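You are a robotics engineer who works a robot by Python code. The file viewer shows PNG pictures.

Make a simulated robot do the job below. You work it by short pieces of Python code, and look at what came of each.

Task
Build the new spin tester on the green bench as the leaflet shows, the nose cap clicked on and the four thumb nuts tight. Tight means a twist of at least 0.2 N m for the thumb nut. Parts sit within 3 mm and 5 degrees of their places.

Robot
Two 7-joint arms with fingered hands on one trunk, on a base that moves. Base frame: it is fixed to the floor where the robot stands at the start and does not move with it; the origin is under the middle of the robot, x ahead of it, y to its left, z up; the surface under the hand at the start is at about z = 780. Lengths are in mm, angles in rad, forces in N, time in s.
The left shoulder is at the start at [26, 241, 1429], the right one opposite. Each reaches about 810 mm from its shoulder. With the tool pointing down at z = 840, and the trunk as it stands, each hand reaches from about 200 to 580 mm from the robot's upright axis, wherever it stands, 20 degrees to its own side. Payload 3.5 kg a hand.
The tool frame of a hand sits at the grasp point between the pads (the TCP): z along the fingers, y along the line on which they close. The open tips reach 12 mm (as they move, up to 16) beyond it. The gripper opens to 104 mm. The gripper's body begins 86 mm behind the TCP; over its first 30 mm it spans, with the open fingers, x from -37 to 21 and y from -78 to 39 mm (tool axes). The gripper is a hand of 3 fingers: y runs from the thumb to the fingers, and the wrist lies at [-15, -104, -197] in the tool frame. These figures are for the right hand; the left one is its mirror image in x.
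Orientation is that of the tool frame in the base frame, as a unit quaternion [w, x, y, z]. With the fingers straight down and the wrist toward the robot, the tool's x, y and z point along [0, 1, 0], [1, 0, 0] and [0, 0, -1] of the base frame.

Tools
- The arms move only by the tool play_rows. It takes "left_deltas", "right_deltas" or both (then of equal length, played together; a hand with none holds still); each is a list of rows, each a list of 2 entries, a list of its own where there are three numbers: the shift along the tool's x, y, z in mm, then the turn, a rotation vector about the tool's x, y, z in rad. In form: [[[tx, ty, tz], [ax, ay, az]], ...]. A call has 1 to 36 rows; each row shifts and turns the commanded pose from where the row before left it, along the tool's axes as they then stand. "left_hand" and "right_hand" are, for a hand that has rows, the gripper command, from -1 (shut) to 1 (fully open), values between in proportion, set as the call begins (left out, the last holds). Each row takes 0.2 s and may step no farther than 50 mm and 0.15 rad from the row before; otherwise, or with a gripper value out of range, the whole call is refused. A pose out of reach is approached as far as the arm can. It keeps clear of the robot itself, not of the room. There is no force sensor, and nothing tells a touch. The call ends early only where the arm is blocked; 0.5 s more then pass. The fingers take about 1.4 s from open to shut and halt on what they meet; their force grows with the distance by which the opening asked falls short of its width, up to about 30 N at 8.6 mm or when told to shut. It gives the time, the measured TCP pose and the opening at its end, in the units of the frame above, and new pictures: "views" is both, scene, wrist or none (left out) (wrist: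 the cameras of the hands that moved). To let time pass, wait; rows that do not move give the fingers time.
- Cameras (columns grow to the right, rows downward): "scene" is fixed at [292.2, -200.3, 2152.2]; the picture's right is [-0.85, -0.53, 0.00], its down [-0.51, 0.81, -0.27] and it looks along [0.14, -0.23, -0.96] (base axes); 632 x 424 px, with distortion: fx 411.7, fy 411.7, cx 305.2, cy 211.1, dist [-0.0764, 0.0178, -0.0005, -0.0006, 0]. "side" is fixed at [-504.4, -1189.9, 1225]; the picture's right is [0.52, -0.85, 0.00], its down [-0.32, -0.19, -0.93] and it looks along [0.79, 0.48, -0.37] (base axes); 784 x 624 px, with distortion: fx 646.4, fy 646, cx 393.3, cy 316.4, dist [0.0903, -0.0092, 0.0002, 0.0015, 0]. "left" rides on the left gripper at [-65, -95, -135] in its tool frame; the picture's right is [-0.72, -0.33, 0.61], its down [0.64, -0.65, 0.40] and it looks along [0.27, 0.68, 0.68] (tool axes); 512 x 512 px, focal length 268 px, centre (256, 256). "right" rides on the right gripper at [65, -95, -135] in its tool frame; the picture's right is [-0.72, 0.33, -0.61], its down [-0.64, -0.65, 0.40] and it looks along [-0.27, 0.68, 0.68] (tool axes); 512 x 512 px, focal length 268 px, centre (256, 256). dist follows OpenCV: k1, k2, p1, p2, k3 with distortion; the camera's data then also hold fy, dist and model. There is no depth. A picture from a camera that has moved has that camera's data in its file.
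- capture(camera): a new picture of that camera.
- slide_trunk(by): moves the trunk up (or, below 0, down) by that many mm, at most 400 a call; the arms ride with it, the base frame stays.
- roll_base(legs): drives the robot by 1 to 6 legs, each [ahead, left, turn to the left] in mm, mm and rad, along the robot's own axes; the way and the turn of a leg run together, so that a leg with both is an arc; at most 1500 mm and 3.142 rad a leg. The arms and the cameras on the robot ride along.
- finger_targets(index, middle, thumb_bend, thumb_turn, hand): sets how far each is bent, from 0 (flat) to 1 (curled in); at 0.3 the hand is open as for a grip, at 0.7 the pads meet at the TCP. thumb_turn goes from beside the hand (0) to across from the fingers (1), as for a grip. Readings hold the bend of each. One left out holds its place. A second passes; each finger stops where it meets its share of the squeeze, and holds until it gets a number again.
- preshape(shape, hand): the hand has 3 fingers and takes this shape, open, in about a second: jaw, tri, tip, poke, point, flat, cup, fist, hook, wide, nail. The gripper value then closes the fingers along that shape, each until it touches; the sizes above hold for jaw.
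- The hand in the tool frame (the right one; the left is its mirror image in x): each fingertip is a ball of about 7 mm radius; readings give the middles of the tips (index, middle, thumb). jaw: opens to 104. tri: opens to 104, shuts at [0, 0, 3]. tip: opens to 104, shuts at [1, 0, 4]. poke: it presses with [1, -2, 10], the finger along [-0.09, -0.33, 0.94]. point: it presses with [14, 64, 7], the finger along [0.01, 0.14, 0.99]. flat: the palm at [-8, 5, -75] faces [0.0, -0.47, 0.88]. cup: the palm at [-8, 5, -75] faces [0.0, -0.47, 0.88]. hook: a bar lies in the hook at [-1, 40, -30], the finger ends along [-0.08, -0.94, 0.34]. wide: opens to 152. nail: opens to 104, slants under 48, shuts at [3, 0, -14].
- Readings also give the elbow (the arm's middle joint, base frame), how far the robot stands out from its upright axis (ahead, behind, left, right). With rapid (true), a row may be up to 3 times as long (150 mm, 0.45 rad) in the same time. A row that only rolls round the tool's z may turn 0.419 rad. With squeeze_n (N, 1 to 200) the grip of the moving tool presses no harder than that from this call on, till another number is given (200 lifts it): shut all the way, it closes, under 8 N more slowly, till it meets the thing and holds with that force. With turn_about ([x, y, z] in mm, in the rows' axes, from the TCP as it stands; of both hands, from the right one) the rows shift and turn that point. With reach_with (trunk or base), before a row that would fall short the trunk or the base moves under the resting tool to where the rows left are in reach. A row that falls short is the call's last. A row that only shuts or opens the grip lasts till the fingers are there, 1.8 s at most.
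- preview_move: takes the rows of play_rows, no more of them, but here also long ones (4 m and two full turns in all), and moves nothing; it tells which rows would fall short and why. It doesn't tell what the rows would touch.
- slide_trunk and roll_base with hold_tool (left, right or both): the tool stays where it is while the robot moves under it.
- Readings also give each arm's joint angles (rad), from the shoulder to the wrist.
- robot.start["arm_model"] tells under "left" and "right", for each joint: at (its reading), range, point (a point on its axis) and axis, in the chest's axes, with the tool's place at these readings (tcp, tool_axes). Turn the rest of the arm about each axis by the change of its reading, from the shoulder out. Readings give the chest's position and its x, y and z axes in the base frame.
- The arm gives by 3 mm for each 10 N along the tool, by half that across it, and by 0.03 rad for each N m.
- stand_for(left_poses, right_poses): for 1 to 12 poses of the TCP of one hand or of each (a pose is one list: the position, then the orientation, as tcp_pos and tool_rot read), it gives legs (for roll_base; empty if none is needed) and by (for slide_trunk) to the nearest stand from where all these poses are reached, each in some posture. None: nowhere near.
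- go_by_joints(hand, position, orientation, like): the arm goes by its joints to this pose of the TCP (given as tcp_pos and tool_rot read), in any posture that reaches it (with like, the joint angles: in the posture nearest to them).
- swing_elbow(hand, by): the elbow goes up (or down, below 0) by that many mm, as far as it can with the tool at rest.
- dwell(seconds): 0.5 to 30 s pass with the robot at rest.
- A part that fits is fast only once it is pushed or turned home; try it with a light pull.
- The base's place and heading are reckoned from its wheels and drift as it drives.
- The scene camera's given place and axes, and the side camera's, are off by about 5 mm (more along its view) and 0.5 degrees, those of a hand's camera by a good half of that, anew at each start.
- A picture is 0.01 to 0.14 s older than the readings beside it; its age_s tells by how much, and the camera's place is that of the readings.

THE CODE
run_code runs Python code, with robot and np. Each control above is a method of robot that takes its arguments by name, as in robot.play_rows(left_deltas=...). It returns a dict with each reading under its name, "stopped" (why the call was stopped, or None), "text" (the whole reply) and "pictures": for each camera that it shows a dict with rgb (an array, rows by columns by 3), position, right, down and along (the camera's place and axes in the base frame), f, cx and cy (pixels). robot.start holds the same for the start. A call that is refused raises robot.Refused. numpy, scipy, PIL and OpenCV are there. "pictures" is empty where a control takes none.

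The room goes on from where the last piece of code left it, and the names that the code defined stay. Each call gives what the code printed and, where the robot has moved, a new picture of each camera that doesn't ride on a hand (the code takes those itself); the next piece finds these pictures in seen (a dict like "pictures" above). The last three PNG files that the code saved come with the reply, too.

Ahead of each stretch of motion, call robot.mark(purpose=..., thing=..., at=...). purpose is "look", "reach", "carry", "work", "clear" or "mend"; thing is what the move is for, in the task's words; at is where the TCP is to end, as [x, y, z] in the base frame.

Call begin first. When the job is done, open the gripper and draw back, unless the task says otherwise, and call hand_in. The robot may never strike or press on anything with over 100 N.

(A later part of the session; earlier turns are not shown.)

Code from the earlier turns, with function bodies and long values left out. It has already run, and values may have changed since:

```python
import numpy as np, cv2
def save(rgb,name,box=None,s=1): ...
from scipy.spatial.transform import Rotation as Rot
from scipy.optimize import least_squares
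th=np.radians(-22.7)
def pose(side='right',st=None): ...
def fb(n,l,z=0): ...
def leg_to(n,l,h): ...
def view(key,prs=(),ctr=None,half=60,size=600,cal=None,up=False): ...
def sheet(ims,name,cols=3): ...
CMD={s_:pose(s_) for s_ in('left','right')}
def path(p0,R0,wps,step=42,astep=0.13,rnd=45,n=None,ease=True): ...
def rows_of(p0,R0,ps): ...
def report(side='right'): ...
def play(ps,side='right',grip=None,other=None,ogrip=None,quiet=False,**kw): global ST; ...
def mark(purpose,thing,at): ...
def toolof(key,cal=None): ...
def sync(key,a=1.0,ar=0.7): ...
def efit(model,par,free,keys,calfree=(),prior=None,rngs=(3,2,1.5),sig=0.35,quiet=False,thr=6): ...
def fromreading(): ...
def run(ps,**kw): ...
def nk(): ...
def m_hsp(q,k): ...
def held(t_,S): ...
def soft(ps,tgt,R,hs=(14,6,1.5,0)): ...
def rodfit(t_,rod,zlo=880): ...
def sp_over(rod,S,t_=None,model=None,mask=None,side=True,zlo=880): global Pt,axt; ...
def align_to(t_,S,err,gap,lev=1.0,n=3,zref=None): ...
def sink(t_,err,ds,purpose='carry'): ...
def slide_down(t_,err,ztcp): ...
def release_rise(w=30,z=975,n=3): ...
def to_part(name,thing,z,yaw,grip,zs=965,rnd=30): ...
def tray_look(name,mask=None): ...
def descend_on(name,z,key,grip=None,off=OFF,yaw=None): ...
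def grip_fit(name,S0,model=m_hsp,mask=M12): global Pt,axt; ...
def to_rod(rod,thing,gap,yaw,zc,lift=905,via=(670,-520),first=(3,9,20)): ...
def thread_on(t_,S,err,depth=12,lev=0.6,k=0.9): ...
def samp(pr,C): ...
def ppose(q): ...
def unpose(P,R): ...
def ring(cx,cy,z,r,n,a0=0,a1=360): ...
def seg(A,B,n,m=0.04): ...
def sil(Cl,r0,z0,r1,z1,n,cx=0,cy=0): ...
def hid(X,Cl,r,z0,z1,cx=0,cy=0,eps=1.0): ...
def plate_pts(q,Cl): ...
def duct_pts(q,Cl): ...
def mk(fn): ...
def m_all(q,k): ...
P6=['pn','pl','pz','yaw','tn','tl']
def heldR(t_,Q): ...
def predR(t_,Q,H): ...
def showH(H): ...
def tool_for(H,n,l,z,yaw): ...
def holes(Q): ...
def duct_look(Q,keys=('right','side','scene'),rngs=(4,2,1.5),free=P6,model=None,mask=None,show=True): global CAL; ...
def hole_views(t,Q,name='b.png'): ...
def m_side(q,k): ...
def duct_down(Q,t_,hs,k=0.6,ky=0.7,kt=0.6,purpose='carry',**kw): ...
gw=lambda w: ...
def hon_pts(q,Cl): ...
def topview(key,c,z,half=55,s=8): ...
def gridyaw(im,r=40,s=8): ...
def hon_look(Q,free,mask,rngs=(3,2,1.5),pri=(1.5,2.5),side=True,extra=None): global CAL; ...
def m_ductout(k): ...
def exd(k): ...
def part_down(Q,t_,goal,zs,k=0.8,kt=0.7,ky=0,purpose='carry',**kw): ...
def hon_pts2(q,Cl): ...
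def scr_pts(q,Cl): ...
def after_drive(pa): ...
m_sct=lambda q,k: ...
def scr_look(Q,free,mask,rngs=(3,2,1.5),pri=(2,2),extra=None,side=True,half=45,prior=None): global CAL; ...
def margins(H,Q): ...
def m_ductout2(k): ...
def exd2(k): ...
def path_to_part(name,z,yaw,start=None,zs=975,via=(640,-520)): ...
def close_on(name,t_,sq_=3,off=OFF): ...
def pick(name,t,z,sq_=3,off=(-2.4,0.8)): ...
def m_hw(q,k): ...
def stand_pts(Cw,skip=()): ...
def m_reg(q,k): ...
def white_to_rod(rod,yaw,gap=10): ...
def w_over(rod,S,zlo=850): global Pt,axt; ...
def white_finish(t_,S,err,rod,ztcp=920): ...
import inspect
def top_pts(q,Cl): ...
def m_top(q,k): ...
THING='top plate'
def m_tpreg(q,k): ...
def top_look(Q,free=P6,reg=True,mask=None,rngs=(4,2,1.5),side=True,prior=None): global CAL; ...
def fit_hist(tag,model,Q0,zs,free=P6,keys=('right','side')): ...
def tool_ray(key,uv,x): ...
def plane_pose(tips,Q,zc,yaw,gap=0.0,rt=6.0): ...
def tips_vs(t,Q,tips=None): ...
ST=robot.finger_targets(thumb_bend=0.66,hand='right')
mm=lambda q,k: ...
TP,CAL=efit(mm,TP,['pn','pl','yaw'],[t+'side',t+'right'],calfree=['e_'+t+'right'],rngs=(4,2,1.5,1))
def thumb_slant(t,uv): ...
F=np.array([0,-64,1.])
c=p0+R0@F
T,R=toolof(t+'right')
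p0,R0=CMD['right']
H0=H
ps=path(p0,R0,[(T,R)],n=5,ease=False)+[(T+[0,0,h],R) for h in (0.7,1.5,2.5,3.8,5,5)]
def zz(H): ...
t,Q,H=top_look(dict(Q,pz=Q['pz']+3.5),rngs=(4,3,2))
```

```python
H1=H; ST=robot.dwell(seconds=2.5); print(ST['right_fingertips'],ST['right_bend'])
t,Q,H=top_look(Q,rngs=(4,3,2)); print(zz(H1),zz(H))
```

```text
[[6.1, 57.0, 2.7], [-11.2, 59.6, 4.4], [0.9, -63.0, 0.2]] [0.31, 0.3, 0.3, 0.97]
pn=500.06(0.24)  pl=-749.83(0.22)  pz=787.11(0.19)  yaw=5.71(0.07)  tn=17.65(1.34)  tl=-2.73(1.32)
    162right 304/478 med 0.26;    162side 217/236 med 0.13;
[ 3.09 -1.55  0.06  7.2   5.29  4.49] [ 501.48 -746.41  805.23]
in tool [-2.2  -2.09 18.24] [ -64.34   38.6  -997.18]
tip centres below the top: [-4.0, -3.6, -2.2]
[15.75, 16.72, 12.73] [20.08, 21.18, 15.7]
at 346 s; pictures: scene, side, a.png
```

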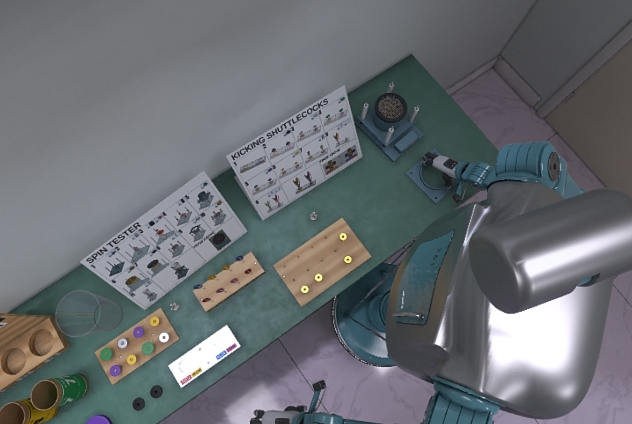

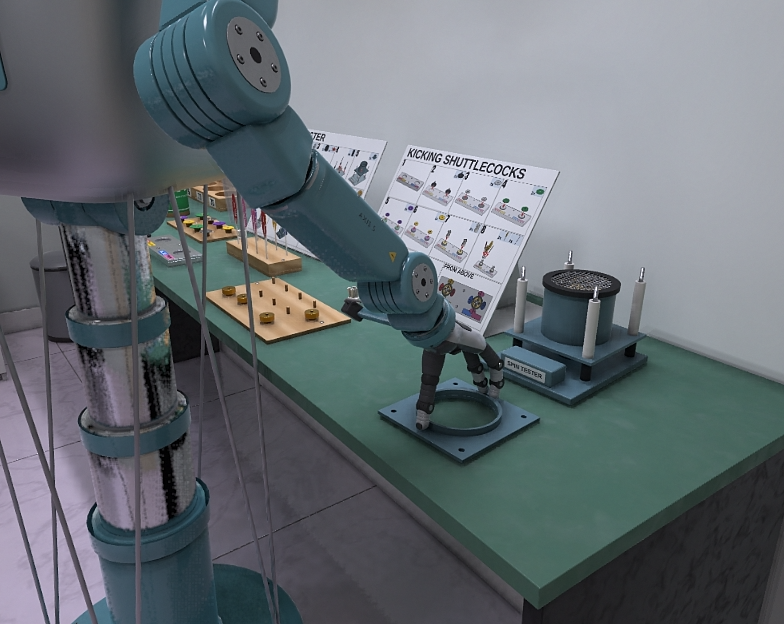

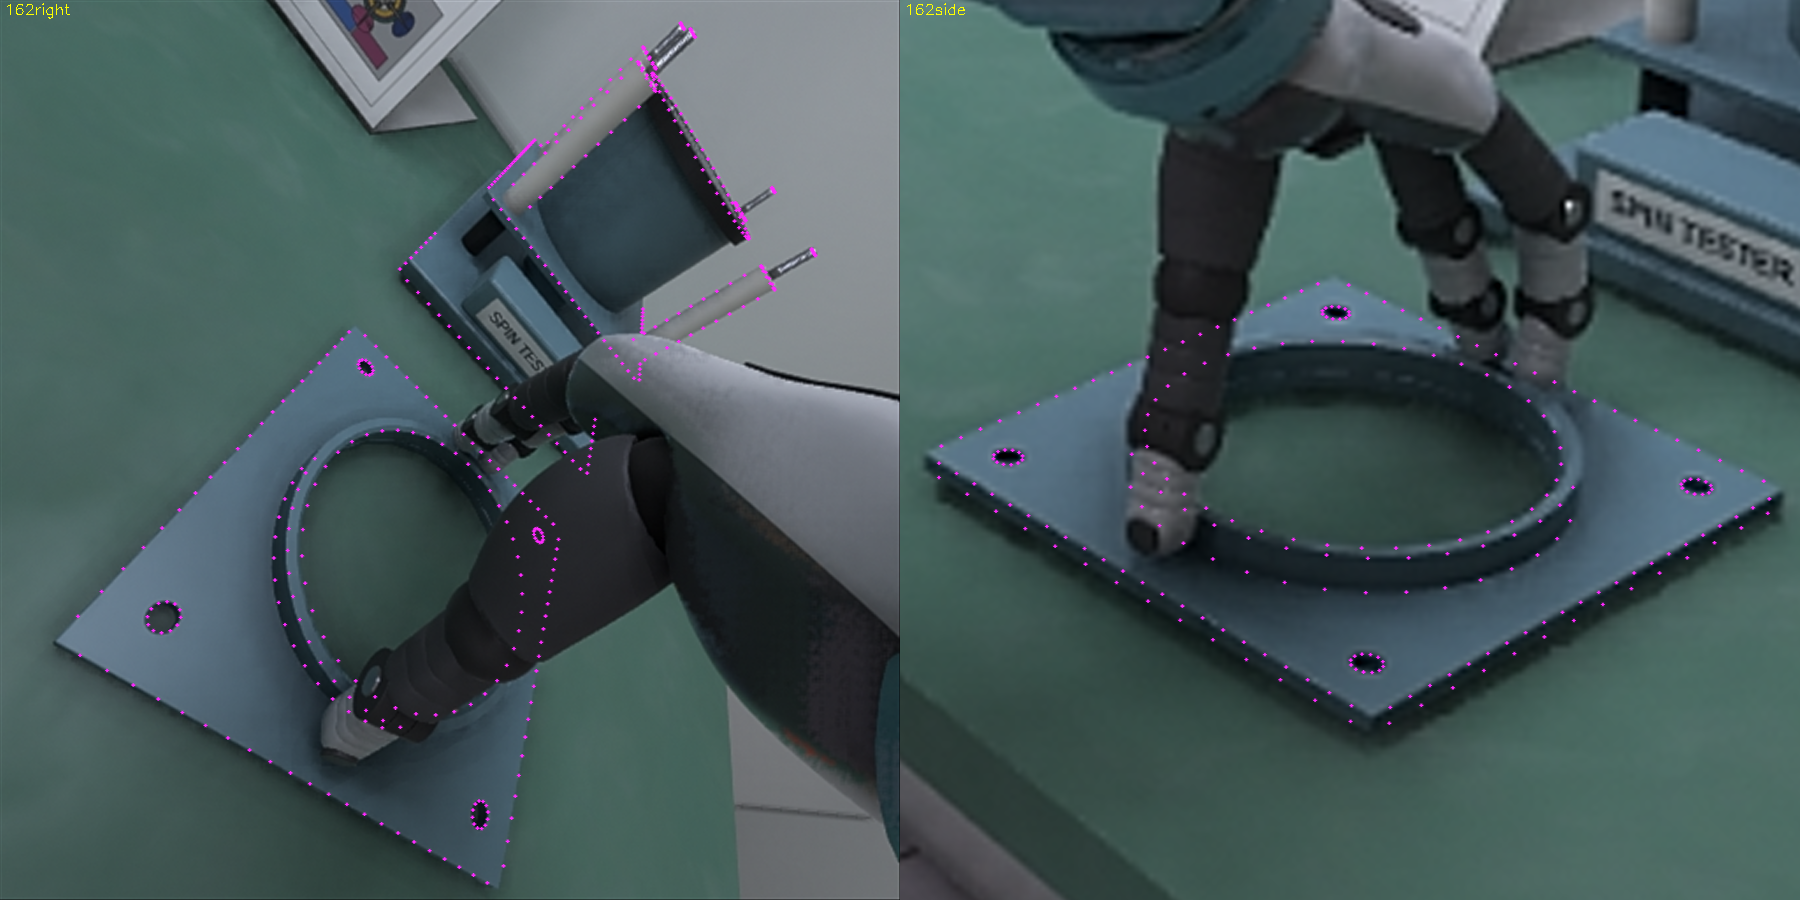

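```python
CAL['e_162right']=CAL['e_161right'].copy()
Q,_=efit(m_top,dict(Q,pz=786.5),P6,['162side','162right'],rngs=(3,2,1.5,1)); H=heldR('162',Q); print(zz(H1),zz(H)); margins(H,Q); tips_vs('162',Q)
ims=[]
for tg in ('160','161','162'):
    T,R=toolof(tg+'right'); ims.append(view(tg+'side',[],ctr=T+R@[-2,59,0],half=20,size=600))
sheet(ims,'a.png')
ims=[]
for tg in ('160','161','162'):
    T,R=toolof(tg+'right'); ims.append(view(tg+'side',[],ctr=T+R@[0,-62,0],half=20,size=600))
sheet(ims,'b.png')
```

```text
pn=500.36(0.06)  pl=-749.79(0.07)  pz=786.89(0.09)  yaw=5.76(0.05)  tn=19.91(1.41)  tl=0.50(1.52)
    162side 217/236 med 0.18;    162right 86/208 med 0.42;
[15.75, 16.72, 12.73] [18.61, 19.63, 12.75]
tip centres below the top: [-2.6, -2.0, 0.7]
index from wall 4.3 over plate 11.7 side 8.3 | middle from wall 6.8 over plate 11.2 side -9.1 | thumb from wall 5.9 over plate 8.5 side 5.1 |
at 346 s; pictures: a.png, b.png
```

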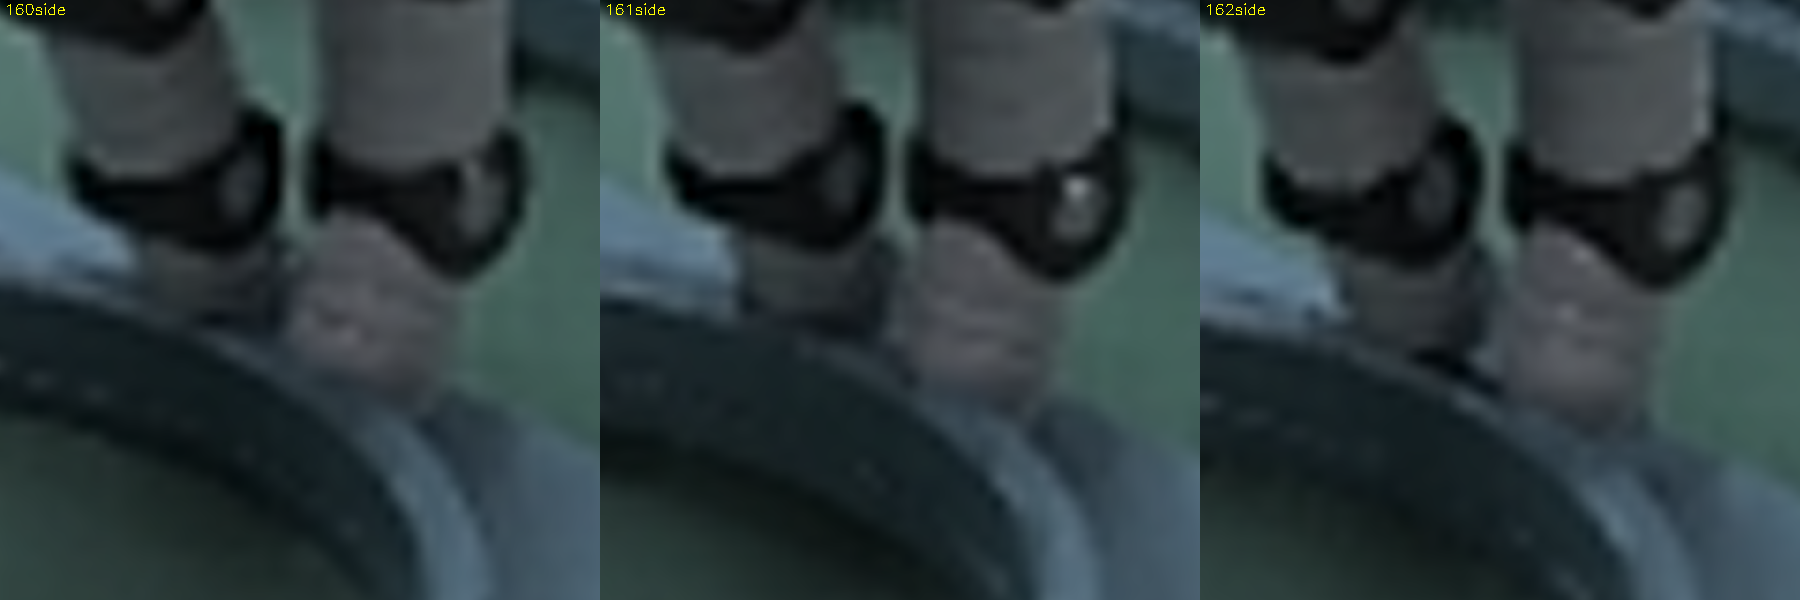

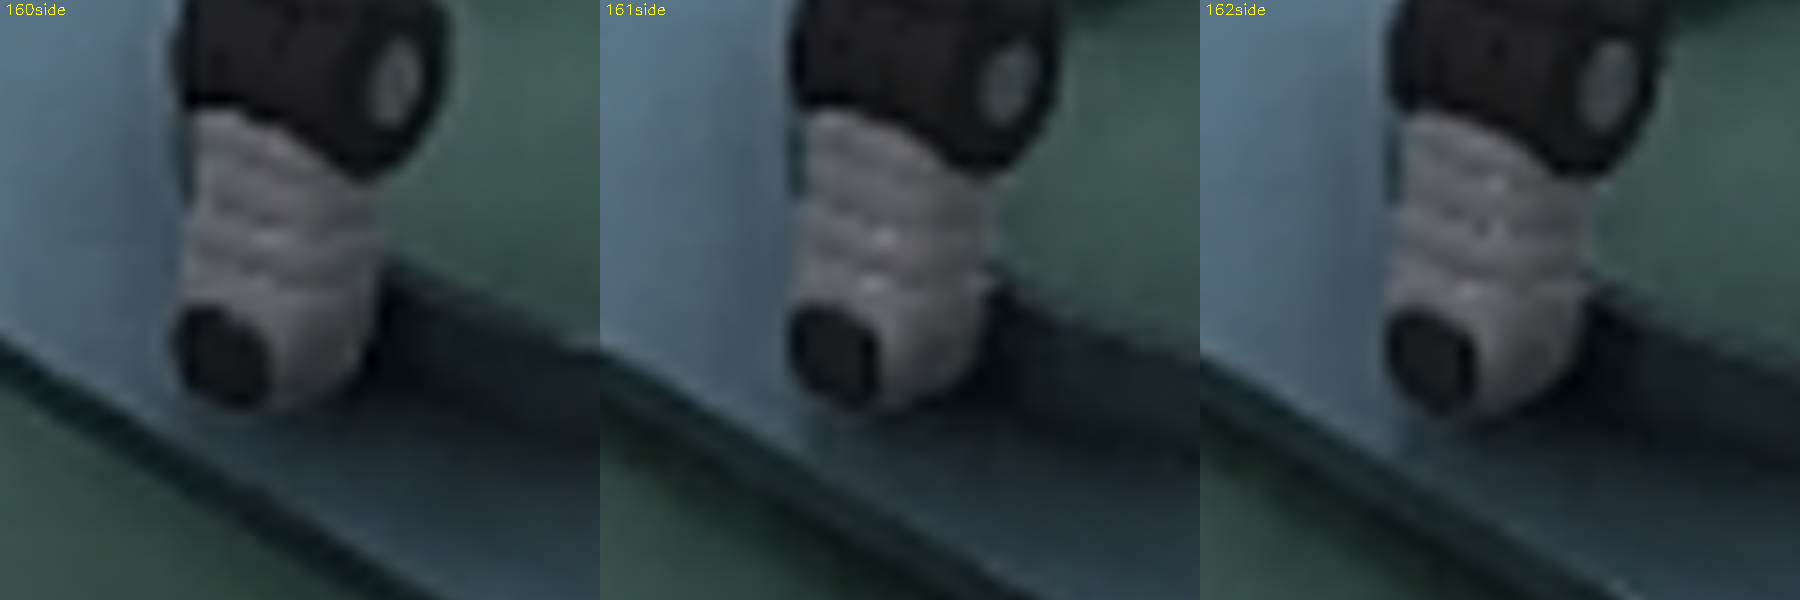

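```python
def Rsup(yaw,phi=12):
    """hand pointing inward at the bench yaw, thumb on top, nose up by phi"""
    f=fb(np.cos(np.radians(yaw)),np.sin(np.radians(yaw))); up=np.array([0,0,1.]); a=np.radians(phi)
    z=f*np.cos(a)+up*np.sin(a); y=-up*np.cos(a)+f*np.sin(a); return np.c_[np.cross(y,z),y,z]
def quat(R): q=Rot.from_matrix(R).as_quat(); return [float(q[3]),*map(float,q[:3])]
def PZ(p,R): return [*map(float,p),*quat(R)]
Rs=Rsup(5.7)
poses=[PZ(fb(300,-757,784),Rs),PZ(fb(348,-755,784),Rs),PZ(fb(420,-750,900),Rs),PZ(fb(690,-732,955),Rs),PZ(fb(690,-732,916),Rs)]
for sub in (poses,poses[:2],poses[3:]):
    r=robot.stand_for(right_poses=sub); print(r['text'][:600] if isinstance(r,dict) else r)
am=robot.start['arm_model']['right']; print(am)
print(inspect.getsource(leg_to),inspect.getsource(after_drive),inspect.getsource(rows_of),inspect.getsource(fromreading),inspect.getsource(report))
```

```text
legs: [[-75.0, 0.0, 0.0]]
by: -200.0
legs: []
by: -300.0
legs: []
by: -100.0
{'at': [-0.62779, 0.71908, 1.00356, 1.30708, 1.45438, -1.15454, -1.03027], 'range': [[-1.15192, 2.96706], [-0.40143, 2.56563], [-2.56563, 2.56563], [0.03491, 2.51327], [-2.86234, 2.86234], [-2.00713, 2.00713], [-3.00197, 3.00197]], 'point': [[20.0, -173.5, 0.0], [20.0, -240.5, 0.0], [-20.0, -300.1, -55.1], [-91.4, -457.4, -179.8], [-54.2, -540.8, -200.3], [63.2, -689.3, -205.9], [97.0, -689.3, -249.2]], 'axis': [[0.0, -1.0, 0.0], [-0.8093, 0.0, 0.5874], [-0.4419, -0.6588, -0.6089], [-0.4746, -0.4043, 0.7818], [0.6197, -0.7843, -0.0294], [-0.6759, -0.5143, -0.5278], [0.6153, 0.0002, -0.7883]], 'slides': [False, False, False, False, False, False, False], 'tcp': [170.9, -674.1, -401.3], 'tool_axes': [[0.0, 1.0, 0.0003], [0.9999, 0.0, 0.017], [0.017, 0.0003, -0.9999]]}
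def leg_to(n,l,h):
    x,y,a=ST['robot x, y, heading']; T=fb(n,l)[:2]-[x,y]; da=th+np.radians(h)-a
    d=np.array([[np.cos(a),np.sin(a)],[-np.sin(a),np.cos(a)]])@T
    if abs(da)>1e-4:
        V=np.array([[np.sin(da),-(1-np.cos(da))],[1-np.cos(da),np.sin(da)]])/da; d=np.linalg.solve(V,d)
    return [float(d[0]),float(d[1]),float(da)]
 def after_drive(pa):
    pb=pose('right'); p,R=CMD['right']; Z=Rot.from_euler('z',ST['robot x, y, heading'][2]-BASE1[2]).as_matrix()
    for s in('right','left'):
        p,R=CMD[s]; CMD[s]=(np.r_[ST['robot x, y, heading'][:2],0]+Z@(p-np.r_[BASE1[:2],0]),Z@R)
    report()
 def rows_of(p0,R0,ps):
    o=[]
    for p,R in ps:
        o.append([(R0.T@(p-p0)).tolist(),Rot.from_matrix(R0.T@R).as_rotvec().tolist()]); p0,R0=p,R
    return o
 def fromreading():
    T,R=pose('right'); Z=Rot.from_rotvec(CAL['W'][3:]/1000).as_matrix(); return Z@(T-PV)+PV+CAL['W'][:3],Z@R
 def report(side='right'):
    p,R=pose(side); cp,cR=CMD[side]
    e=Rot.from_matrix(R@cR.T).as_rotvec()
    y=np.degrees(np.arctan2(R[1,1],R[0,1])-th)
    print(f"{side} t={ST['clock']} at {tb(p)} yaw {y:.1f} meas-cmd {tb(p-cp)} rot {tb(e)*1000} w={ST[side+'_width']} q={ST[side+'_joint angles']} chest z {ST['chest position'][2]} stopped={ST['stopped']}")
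at 346 s; pictures: scene, side
```

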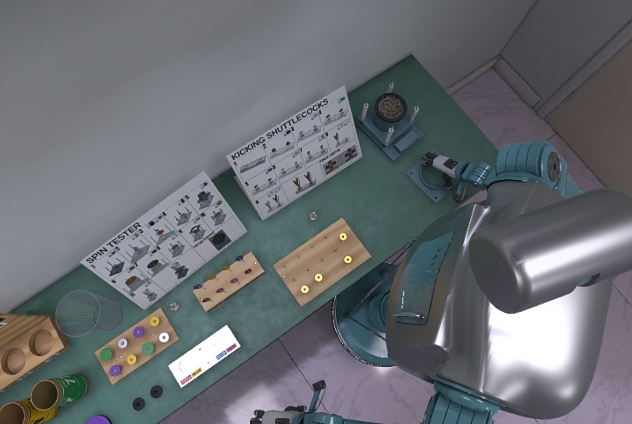

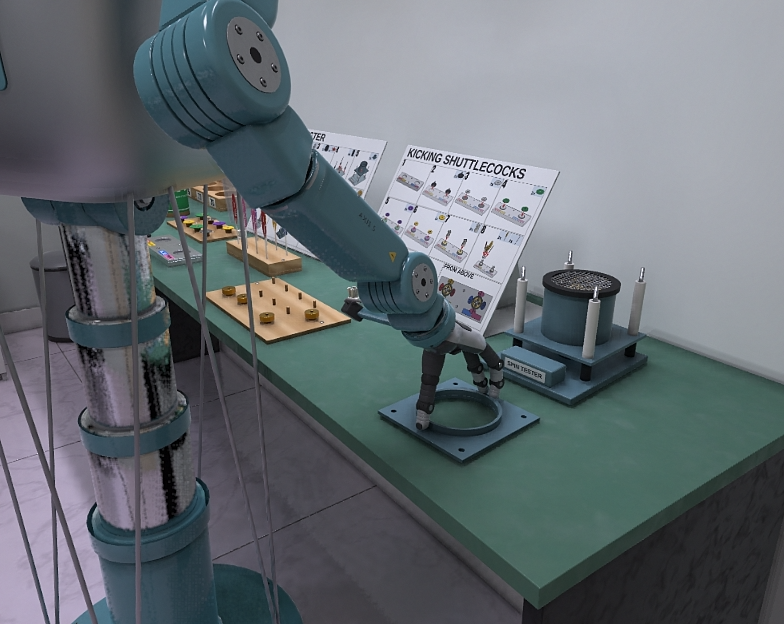

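```python
AM={k:np.array(v,float) for k,v in am.items()}
def fk(q):
    R=np.eye(3); p=np.zeros(3); pts=[]
    for i in range(7):
        a=AM['axis'][i]/np.linalg.norm(AM['axis'][i]); o=AM['point'][i]; pts.append(R@o+p)
        Z=Rot.from_rotvec(a*(q[i]-AM['at'][i])).as_matrix(); p=p+R@(o-Z@o); R=R@Z
    return R@AM['tcp']+p,R@AM['tool_axes'].T,np.array(pts)
Cp=np.array(ST['chest position']); Ca=np.array(ST['chest axes']).T
p,R,pts=fk(ST['right_joint angles']); print(Cp+Ca@p,ST['right_tcp_pos'],Rot.from_matrix((Ca@R).T@pose('right')[1]).magnitude(),Cp+Ca@pts[3],ST['right_elbow'])
lo,hi=AM['range'].T; mid=(lo+hi)/2; half=(hi-lo)/2
def ik(p,R,C,A,q0,w=0.02):
    pc,Rc=A.T@(p-C),A.T@R
    def f(q):
        a,B,_=fk(q); return np.r_[(a-pc)/10,Rot.from_matrix(B.T@Rc).as_rotvec()*30,w*3*((q-mid)/half)**3*3]
    s=least_squares(f,np.clip(q0,lo+1e-3,hi-1e-3),bounds=(lo,hi),max_nfev=40); e=np.linalg.norm(s.fun[:6])
    return s.x,e
def chest(n,l,h,dz):
    a=th+np.radians(h); Z=Rot.from_euler('z',a-ST['robot x, y, heading'][2]).as_matrix()
    return np.r_[fb(n,l)[:2],0]+Z@(Cp-np.r_[ST['robot x, y, heading'][:2],0])+[0,0,dz],Z@Ca
P_=[(fb(300,-757,784),Rs),(fb(348,-755,784),Rs),(fb(420,-750,900),Rs),(fb(690,-732,955),Rs),(fb(690,-732,916),Rs)]
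for st in ((186,-400,32.6,-200),(120,-440,32.6,-200),(60,-480,20,-200),(0,-500,10,-200),(60,-480,20,-250),(60,-440,32.6,-250),(100,-500,20,-280),(30,-520,0,-220)):
    C,A=chest(*st); print(st)
    for sg in(1,-1):
        q=np.array([-0.3,0.3,0,1.5,1.5*sg,0,1.5*sg]); out=[]
        for p,R in P_:
            q,e=ik(p,R,C,A,q); out.append((round(e,2),round(float(np.min(np.minimum(q-lo,hi-q))),2)))
            if len(out) in(2,5): out.append(q.round(1).tolist())
        print('  ',sg,out)
```

```text
[ 175.53 -882.6   798.51] [175.3, -881.8, 799.1] 0.0027945444003440235 [-100.   -780.27 1203.94] [-100.0, -778.8, 1207.7]
(186, -400, 32.6, -200)
   1 [(np.float64(0.0), 0.23), (np.float64(0.0), 0.28), [-0.9, 0.8, -1.2, 1.5, 1.6, 1.7, 2.7], (np.float64(0.0), 0.06), (np.float64(0.0), 0.2), [0.4, 1.9, -1.7, 2.3, 2.3, 1.2, 2.6], (np.float64(0.0), 0.32)]
   -1 [(np.float64(0.01), 0.18), (np.float64(0.0), 0.25), [-0.8, 0.8, -1.2, 1.5, -1.5, -1.8, -0.5], (np.float64(0.0), 0.06), (np.float64(0.0), 0.2), [0.1, 1.9, -1.5, 2.3, -0.9, -1.3, -0.5], (np.float64(0.0), 0.32)]
(120, -440, 32.6, -200)
   1 [(np.float64(0.0), 0.18), (np.float64(0.0), 0.37), [-0.8, 0.9, -1.1, 1.7, 1.7, 1.6, 2.5], (np.float64(0.0), 0.17), (np.float64(0.0), 0.28), [0.4, 1.8, -1.5, 2.2, 2.5, 1.1, 2.4], (np.float64(0.0), 0.39)]
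   -1 [(np.float64(0.01), 0.18), (np.float64(0.0), 0.33), [-0.7, 0.9, -1.2, 1.7, -1.4, -1.7, -0.6], (np.float64(0.0), 0.16), (np.float64(0.0), 0.28), [0.1, 1.8, -1.2, 2.2, -0.6, -1.1, -0.7], (np.float64(0.0), 0.39)]
(60, -480, 20, -200)
   1 [(np.float64(0.0), 0.38), (np.float64(0.0), 0.6), [-0.5, 1.0, -1.1, 1.9, 1.8, 1.3, 2.3], (np.float64(0.0), 0.13), (np.float64(0.06), 0.0), [1.7, 1.2, -2.4, 2.0, 2.9, 0.9, 2.2], (np.float64(0.01), 0.07)]
   -1 [(np.float64(0.01), 0.27), (np.float64(0.0), 0.6), [-0.5, 1.0, -1.1, 1.9, -1.3, -1.3, -0.9], (np.float64(0.0), 0.12), (np.float64(0.0), 0.55), [0.5, 1.3, -1.0, 2.0, -0.2, -0.8, -1.5], (np.float64(0.0), 0.66)]
(0, -500, 10, -200)
   1 [(np.float64(0.0), 0.55), (np.float64(0.0), 0.6), [-0.4, 0.9, -0.8, 1.9, 1.9, 0.9, 2.0], (np.float64(0.0), 0.23), (np.float64(1.86), 0.0), [1.7, 0.7, -2.6, 1.5, 2.9, 0.7, 2.5], (np.float64(0.89), 0.0)]
   -1 [(np.float64(0.0), 0.51), (np.float64(0.0), 0.6), [-0.4, 0.9, -0.8, 1.9, -1.2, -0.9, -1.2], (np.float64(0.0), 0.23), (np.float64(0.0), 0.97), [0.8, 0.9, -1.1, 1.5, -0.0, -0.7, -1.8], (np.float64(0.0), 1.07)]
(60, -480, 20, -250)
   1 [(np.float64(0.0), 0.29), (np.float64(0.0), 0.38), [-0.5, 1.1, -1.1, 2.1, 1.9, 1.4, 2.2], (np.float64(1.25), 0.0), (np.float64(1.83), 0.0), [1.9, 1.3, -2.6, 2.0, 2.9, 0.9, 2.1], (np.float64(0.35), 0.0)]
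   -1 [(np.float64(0.0), 0.33), (np.float64(0.0), 0.38), [-0.5, 1.1, -1.2, 2.1, -1.3, -1.5, -0.9], (np.float64(1.26), 0.0), (np.float64(0.0), 0.45), [0.5, 1.4, -1.0, 2.1, -0.0, -0.9, -1.5], (np.float64(0.0), 0.53)]
(60, -440, 32.6, -250)
   1 [(np.float64(6.18), 0.0), (np.float64(3.84), 0.0), [-1.2, -0.1, 0.3, 1.9, 0.5, 0.4, 3.0], (np.float64(0.01), 0.0), (np.float64(0.0), 0.35), [0.2, -0.0, 1.0, 2.2, 0.5, -1.2, 2.6], (np.float64(0.0), 0.29)]
   -1 [(np.float64(5.64), 0.0), (np.float64(3.32), 0.0), [-1.2, -0.2, 0.4, 1.9, -2.9, -0.4, 0.1], (np.float64(0.01), 0.0), (np.float64(0.0), 0.2), [-0.2, 0.2, 0.8, 2.2, -2.7, 1.0, -0.1], (np.float64(0.0), 0.22)]
(100, -500, 20, -280)
   1 [(np.float64(0.0), 0.34), (np.float64(0.0), 0.28), [-0.6, 1.1, -1.2, 2.2, 1.8, 1.5, 2.1], (np.float64(4.23), 0.0), (np.float64(2.9), 0.0), [1.9, 1.4, -2.6, 2.2, 2.9, 1.1, 2.0], (np.float64(1.28), 0.0)]
   -1 [(np.float64(0.01), 0.34), (np.float64(0.0), 0.28), [-0.5, 1.1, -1.2, 2.2, -1.4, -1.6, -1.1], (np.float64(4.24), 0.0), (np.float64(0.0), 0.24), [0.2, 1.3, -0.5, 2.3, 0.0, -1.1, -1.7], (np.float64(0.0), 0.31)]
(30, -520, 0, -220)
   1 [(np.float64(0.0), 0.48), (np.float64(0.0), 0.52), [-0.4, 0.7, -0.7, 2.0, 2.0, 0.7, 1.7], (np.float64(0.0), 0.18), (np.float64(3.24), 0.0), [1.7, 0.5, -2.6, 1.5, 2.9, 0.7, 2.6], (np.float64(2.29), 0.0)]
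   -1 [(np.float64(0.0), 0.48), (np.float64(0.0), 0.52), [-0.4, 0.8, -0.7, 2.0, -1.1, -0.7, -1.4], (np.float64(0.0), 0.18), (np.float64(0.01), 0.94), [0.8, 0.6, -1.1, 1.5, 0.1, -0.8, -2.1], (np.float64(0.0), 1.02)]
at 346 s; pictures: none, as the robot has not moved
```

```python
sync('162right',1,1); p0,R0=CMD['right']; mark('mend',THING,p0-[0,0,3.5])
play([(p0-[0,0,h],R0) for h in (1,2.4,3.4)],quiet=True)
p0,R0=CMD['right']; R1=R0@Rot.from_rotvec([0.012,0,0]).as_matrix()
pa=np.r_[p0[:2],797.6]; pb=pa+fb(-87,0)
ps=[(p0,R0),((p0+pa)/2,R1),(pa,R1)]+path(pa,R1,[(pb,R1)],step=16)
mark('mend',THING,pb); run(ps,grip=gw(114)); print(ST['right_fingertips'])
```

```text
right t=350.7 at [ 415.58 -744.71  792.4 ] yaw 4.7 meas-cmd [ 0.39  1.62 -5.2 ] rot [ 3.01 -0.08 -3.08] w=114.0 q=[-0.944, 0.077, 0.326, 1.497, 0.185, 0.031, 0.244] chest z 1420.0 stopped=None
[[5.3, 63.7, -0.4], [-10.6, 63.3, 0.9], [-0.3, -65.2, -1.3]]
at 351 s; pictures: scene, side
```

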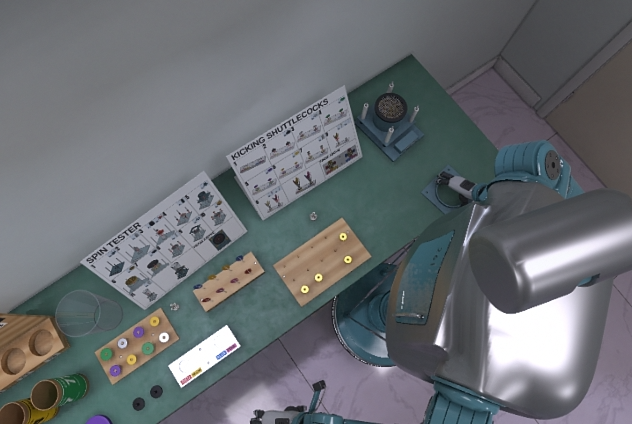

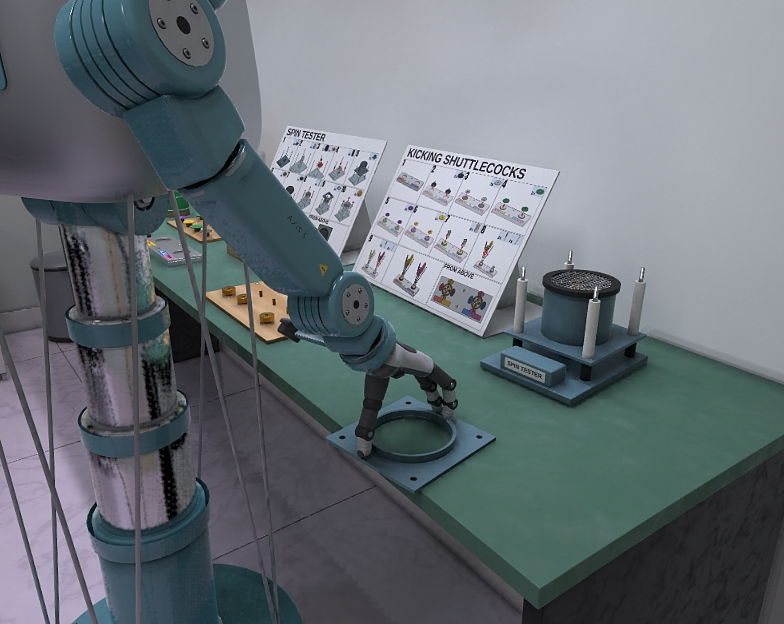

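```python
t,Q,H=top_look(dict(TP,pn=416,pl=-749.5),free=['pn','pl','yaw'],rngs=(6,4,2)); TP=Q
ed=[('l',fb(369,-640,784),fb(369,-900,784))]
sheet([view(t+'right',ed+m_top(TP,t+'right'),ctr=(200,380),half=200,size=900),view(t+'side',ed+m_top(TP,t+'side'),ctr=ppose(TP)[0],half=110,size=900)],'b.png')
```

```text
pn=418.38(0.11)  pl=-754.07(0.10)  yaw=9.12(0.05)
    163right 357/479 med 0.25;    163side 219/236 med 0.13;
[ 0.29 -0.4   3.13 -0.41 -2.2   2.33] [ 415.56 -746.95  796.41]
in tool [-6.6   1.98 12.08] [ -62.35   18.02 -997.89]
tip centres below the top: [0.4, 0.7, 1.5]
at 351 s; pictures: a.png, b.png
```

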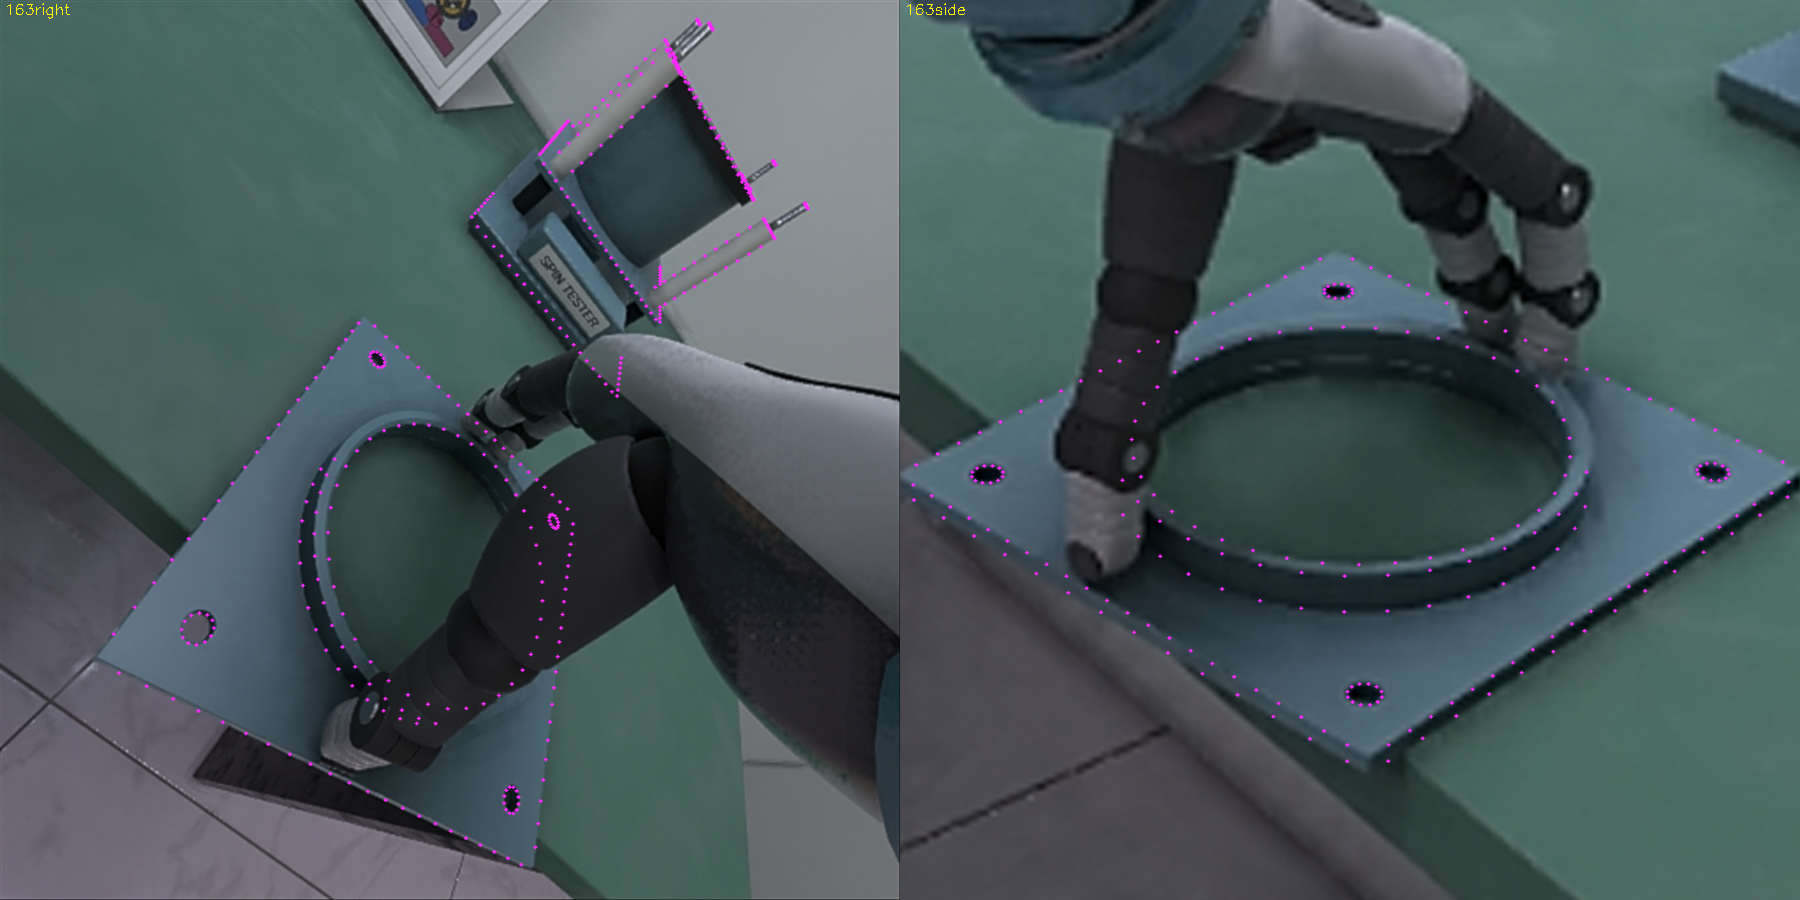

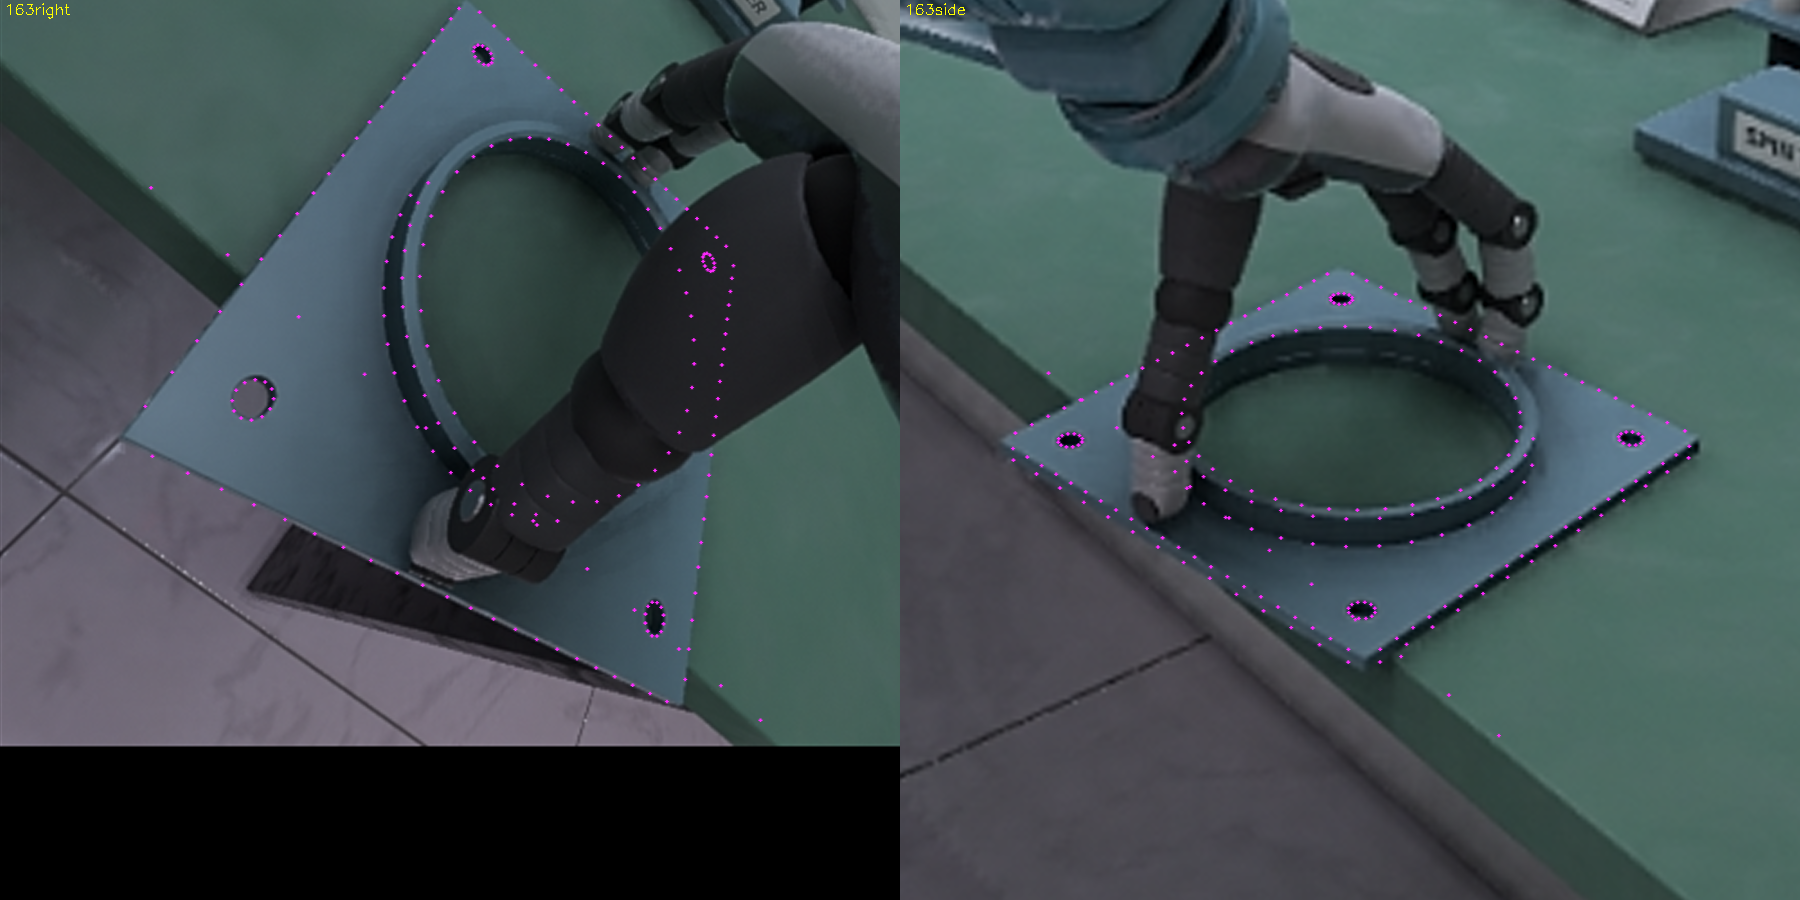

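```python
def m_edge(q,k): return [('p',*seg(fb(q['en'],-600,784.3),fb(q['en'],-665,784.3),10)),('p',*seg(fb(q['en'],-835,784.3),fb(q['en'],-900,784.3),10))]
E,_=efit(m_edge,dict(en=365.),['en'],[t+'right',t+'side'],rngs=(3,1.5))
p0,R0=CMD['right']; d=E['en']+47-TP['pn']; print(d)
pb=p0+fb(d,-3); mark('mend',THING,pb)
run([(p0+(pb-p0)*f,R0) for f in (0.25,0.65,0.92,1)])
t,Q,H=top_look(dict(TP,pn=TP['pn']+d,pl=TP['pl']-2),free=['pn','pl','yaw'],rngs=(6,4,2)); TP=Q
```

```text
en=366.53(0.16)
    163right 6/20 med 0.34;    163side 19/20 med 0.23;
-4.847514787673958
right t=351.9 at [ 410.16 -747.3   793.1 ] yaw 4.7 meas-cmd [-0.18  2.03 -4.5 ] rot [ 2.36  2.73 -1.55] w=114.2 q=[-0.953, 0.08, 0.323, 1.487, 0.188, 0.047, 0.248] chest z 1420.0 stopped=None
pn=413.13(0.11)  pl=-756.20(0.10)  yaw=8.78(0.05)
    164right 348/479 med 0.25;    164side 219/236 med 0.13;
[ 1.26  0.02  1.46 -1.56 -1.2   3.77] [ 410.39 -750.37  796.18]
in tool [-5.31  2.03 11.77] [ -62.29   16.96 -997.91]
tip centres below the top: [0.7, 1.0, 1.6]
at 352 s; pictures: scene, side, a.png
```

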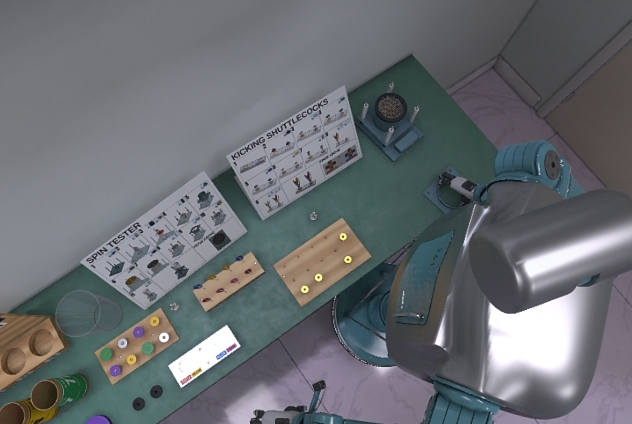

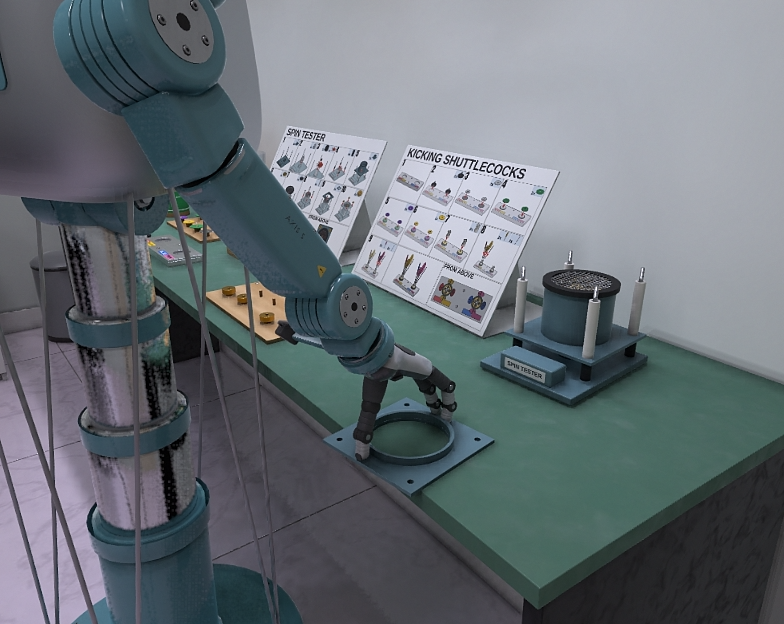

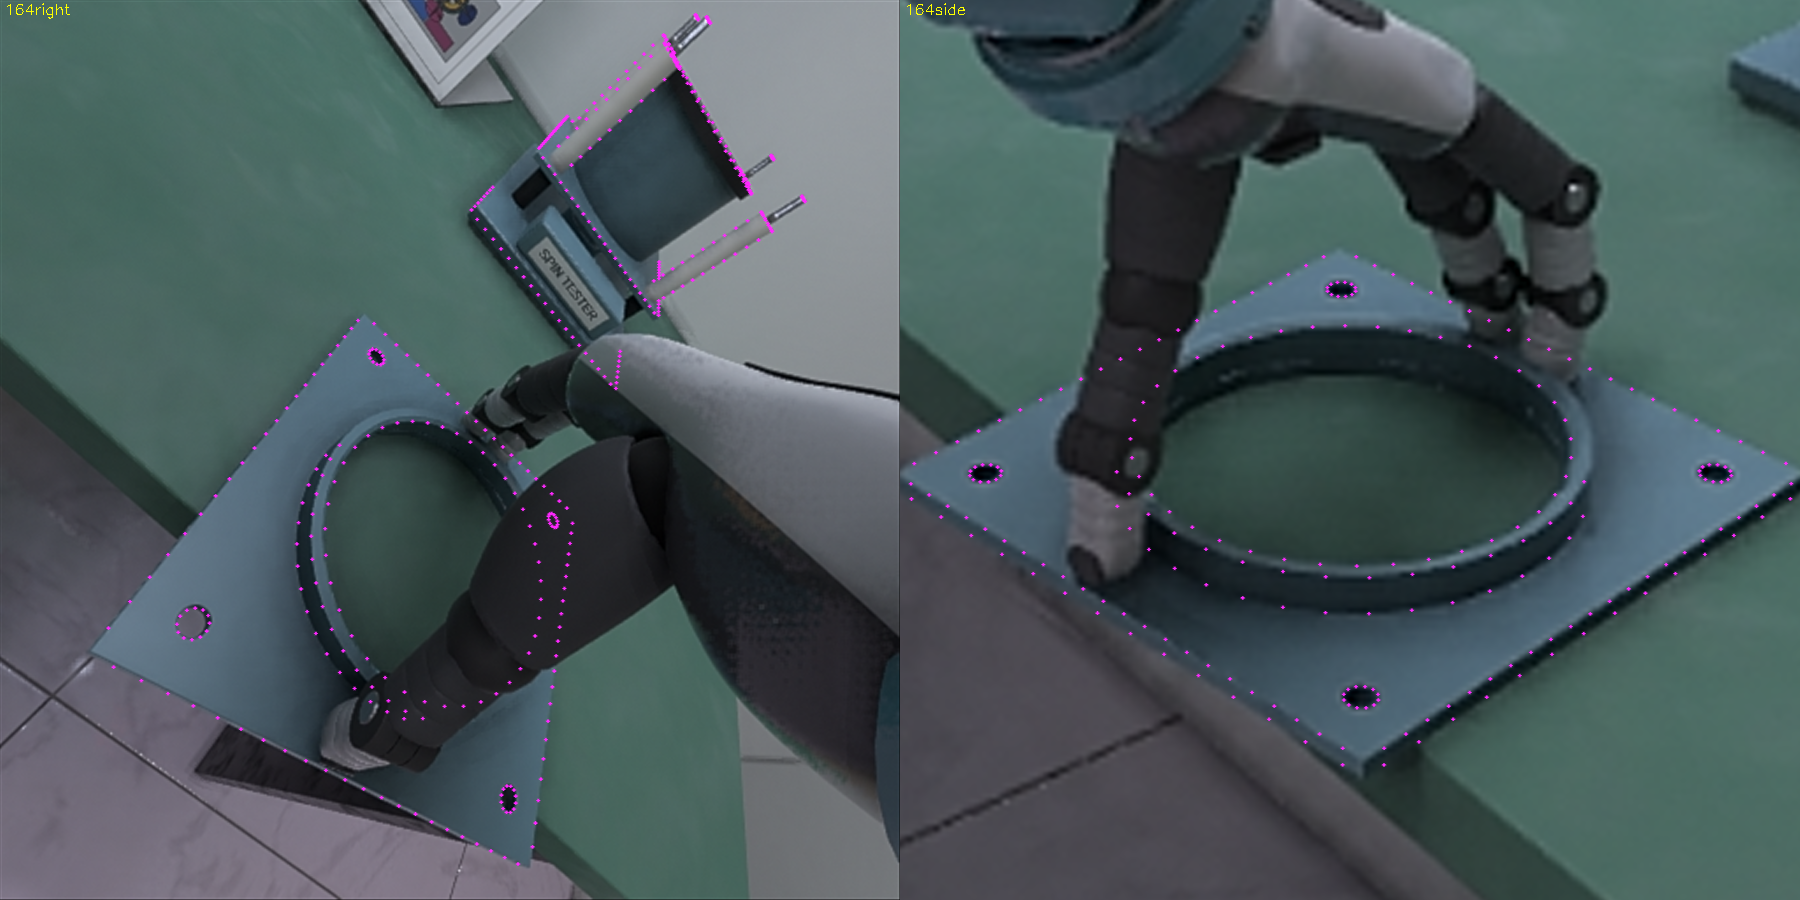

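```python
Rs=Rsup(8.8)
P_=[(fb(280,-775,775),Rs),(fb(346,-766,784),Rs),(fb(365,-762,850),Rs),(fb(480,-750,930),Rsup(7)),(fb(688,-732,960),Rsup(5.7)),(fb(688,-732,916),Rsup(5.7))]
for st in ((30,-500,12,-160),(20,-500,12,-130),(40,-520,8,-140),(10,-490,15,-150)):
    C,A=chest(*st); q=np.array([-0.4,0.9,-0.8,1.9,-1.2,-0.9,-1.2]); out=[]
    for p,R in P_:
        q,e=ik(p,R,C,A,q); out.append(f'{e:.2f}/{np.min(np.minimum(q-lo,hi-q)):.2f} q4={q[3]:.1f}')
    print(st,out)
sync(t+'right',1,1); p0,R0=CMD['right']; mark('clear',THING,p0+[0,0,50])
run([(p0+fb(1,0,0.5),R0)]+[(p0+fb(2,0,h),R0) for h in (5,18,38,50)],grip=gw(124))
```

```text
(30, -500, 12, -160) ['0.00/0.78 q4=1.7', '0.00/0.77 q4=1.7', '0.00/0.48 q4=2.0', '0.00/0.31 q4=2.2', '0.00/0.87 q4=1.6', '0.00/1.01 q4=1.5']
(20, -500, 12, -130) ['0.00/0.82 q4=1.5', '0.00/0.93 q4=1.6', '0.00/0.62 q4=1.9', '0.00/0.44 q4=2.1', '0.00/1.01 q4=1.5', '0.00/1.17 q4=1.3']
(40, -520, 8, -140) ['0.00/0.81 q4=1.6', '0.00/0.87 q4=1.6', '0.00/0.56 q4=2.0', '0.00/0.39 q4=2.1', '0.00/0.96 q4=1.6', '0.00/1.11 q4=1.4']
(10, -490, 15, -150) ['0.00/0.77 q4=1.6', '0.00/0.84 q4=1.7', '0.00/0.54 q4=2.0', '0.00/0.37 q4=2.1', '0.00/0.94 q4=1.6', '0.00/1.09 q4=1.4']
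right t=353.3 at [ 413.15 -747.46  841.5 ] yaw 4.7 meas-cmd [ 0.76  2.91 -4.68] rot [ 6.09  1.45 -3.94] w=125.1 q=[-1.089, 0.061, 0.358, 1.735, 0.204, -0.07, 0.262] chest z 1420.0 stopped=None
at 353 s; pictures: scene, side
```

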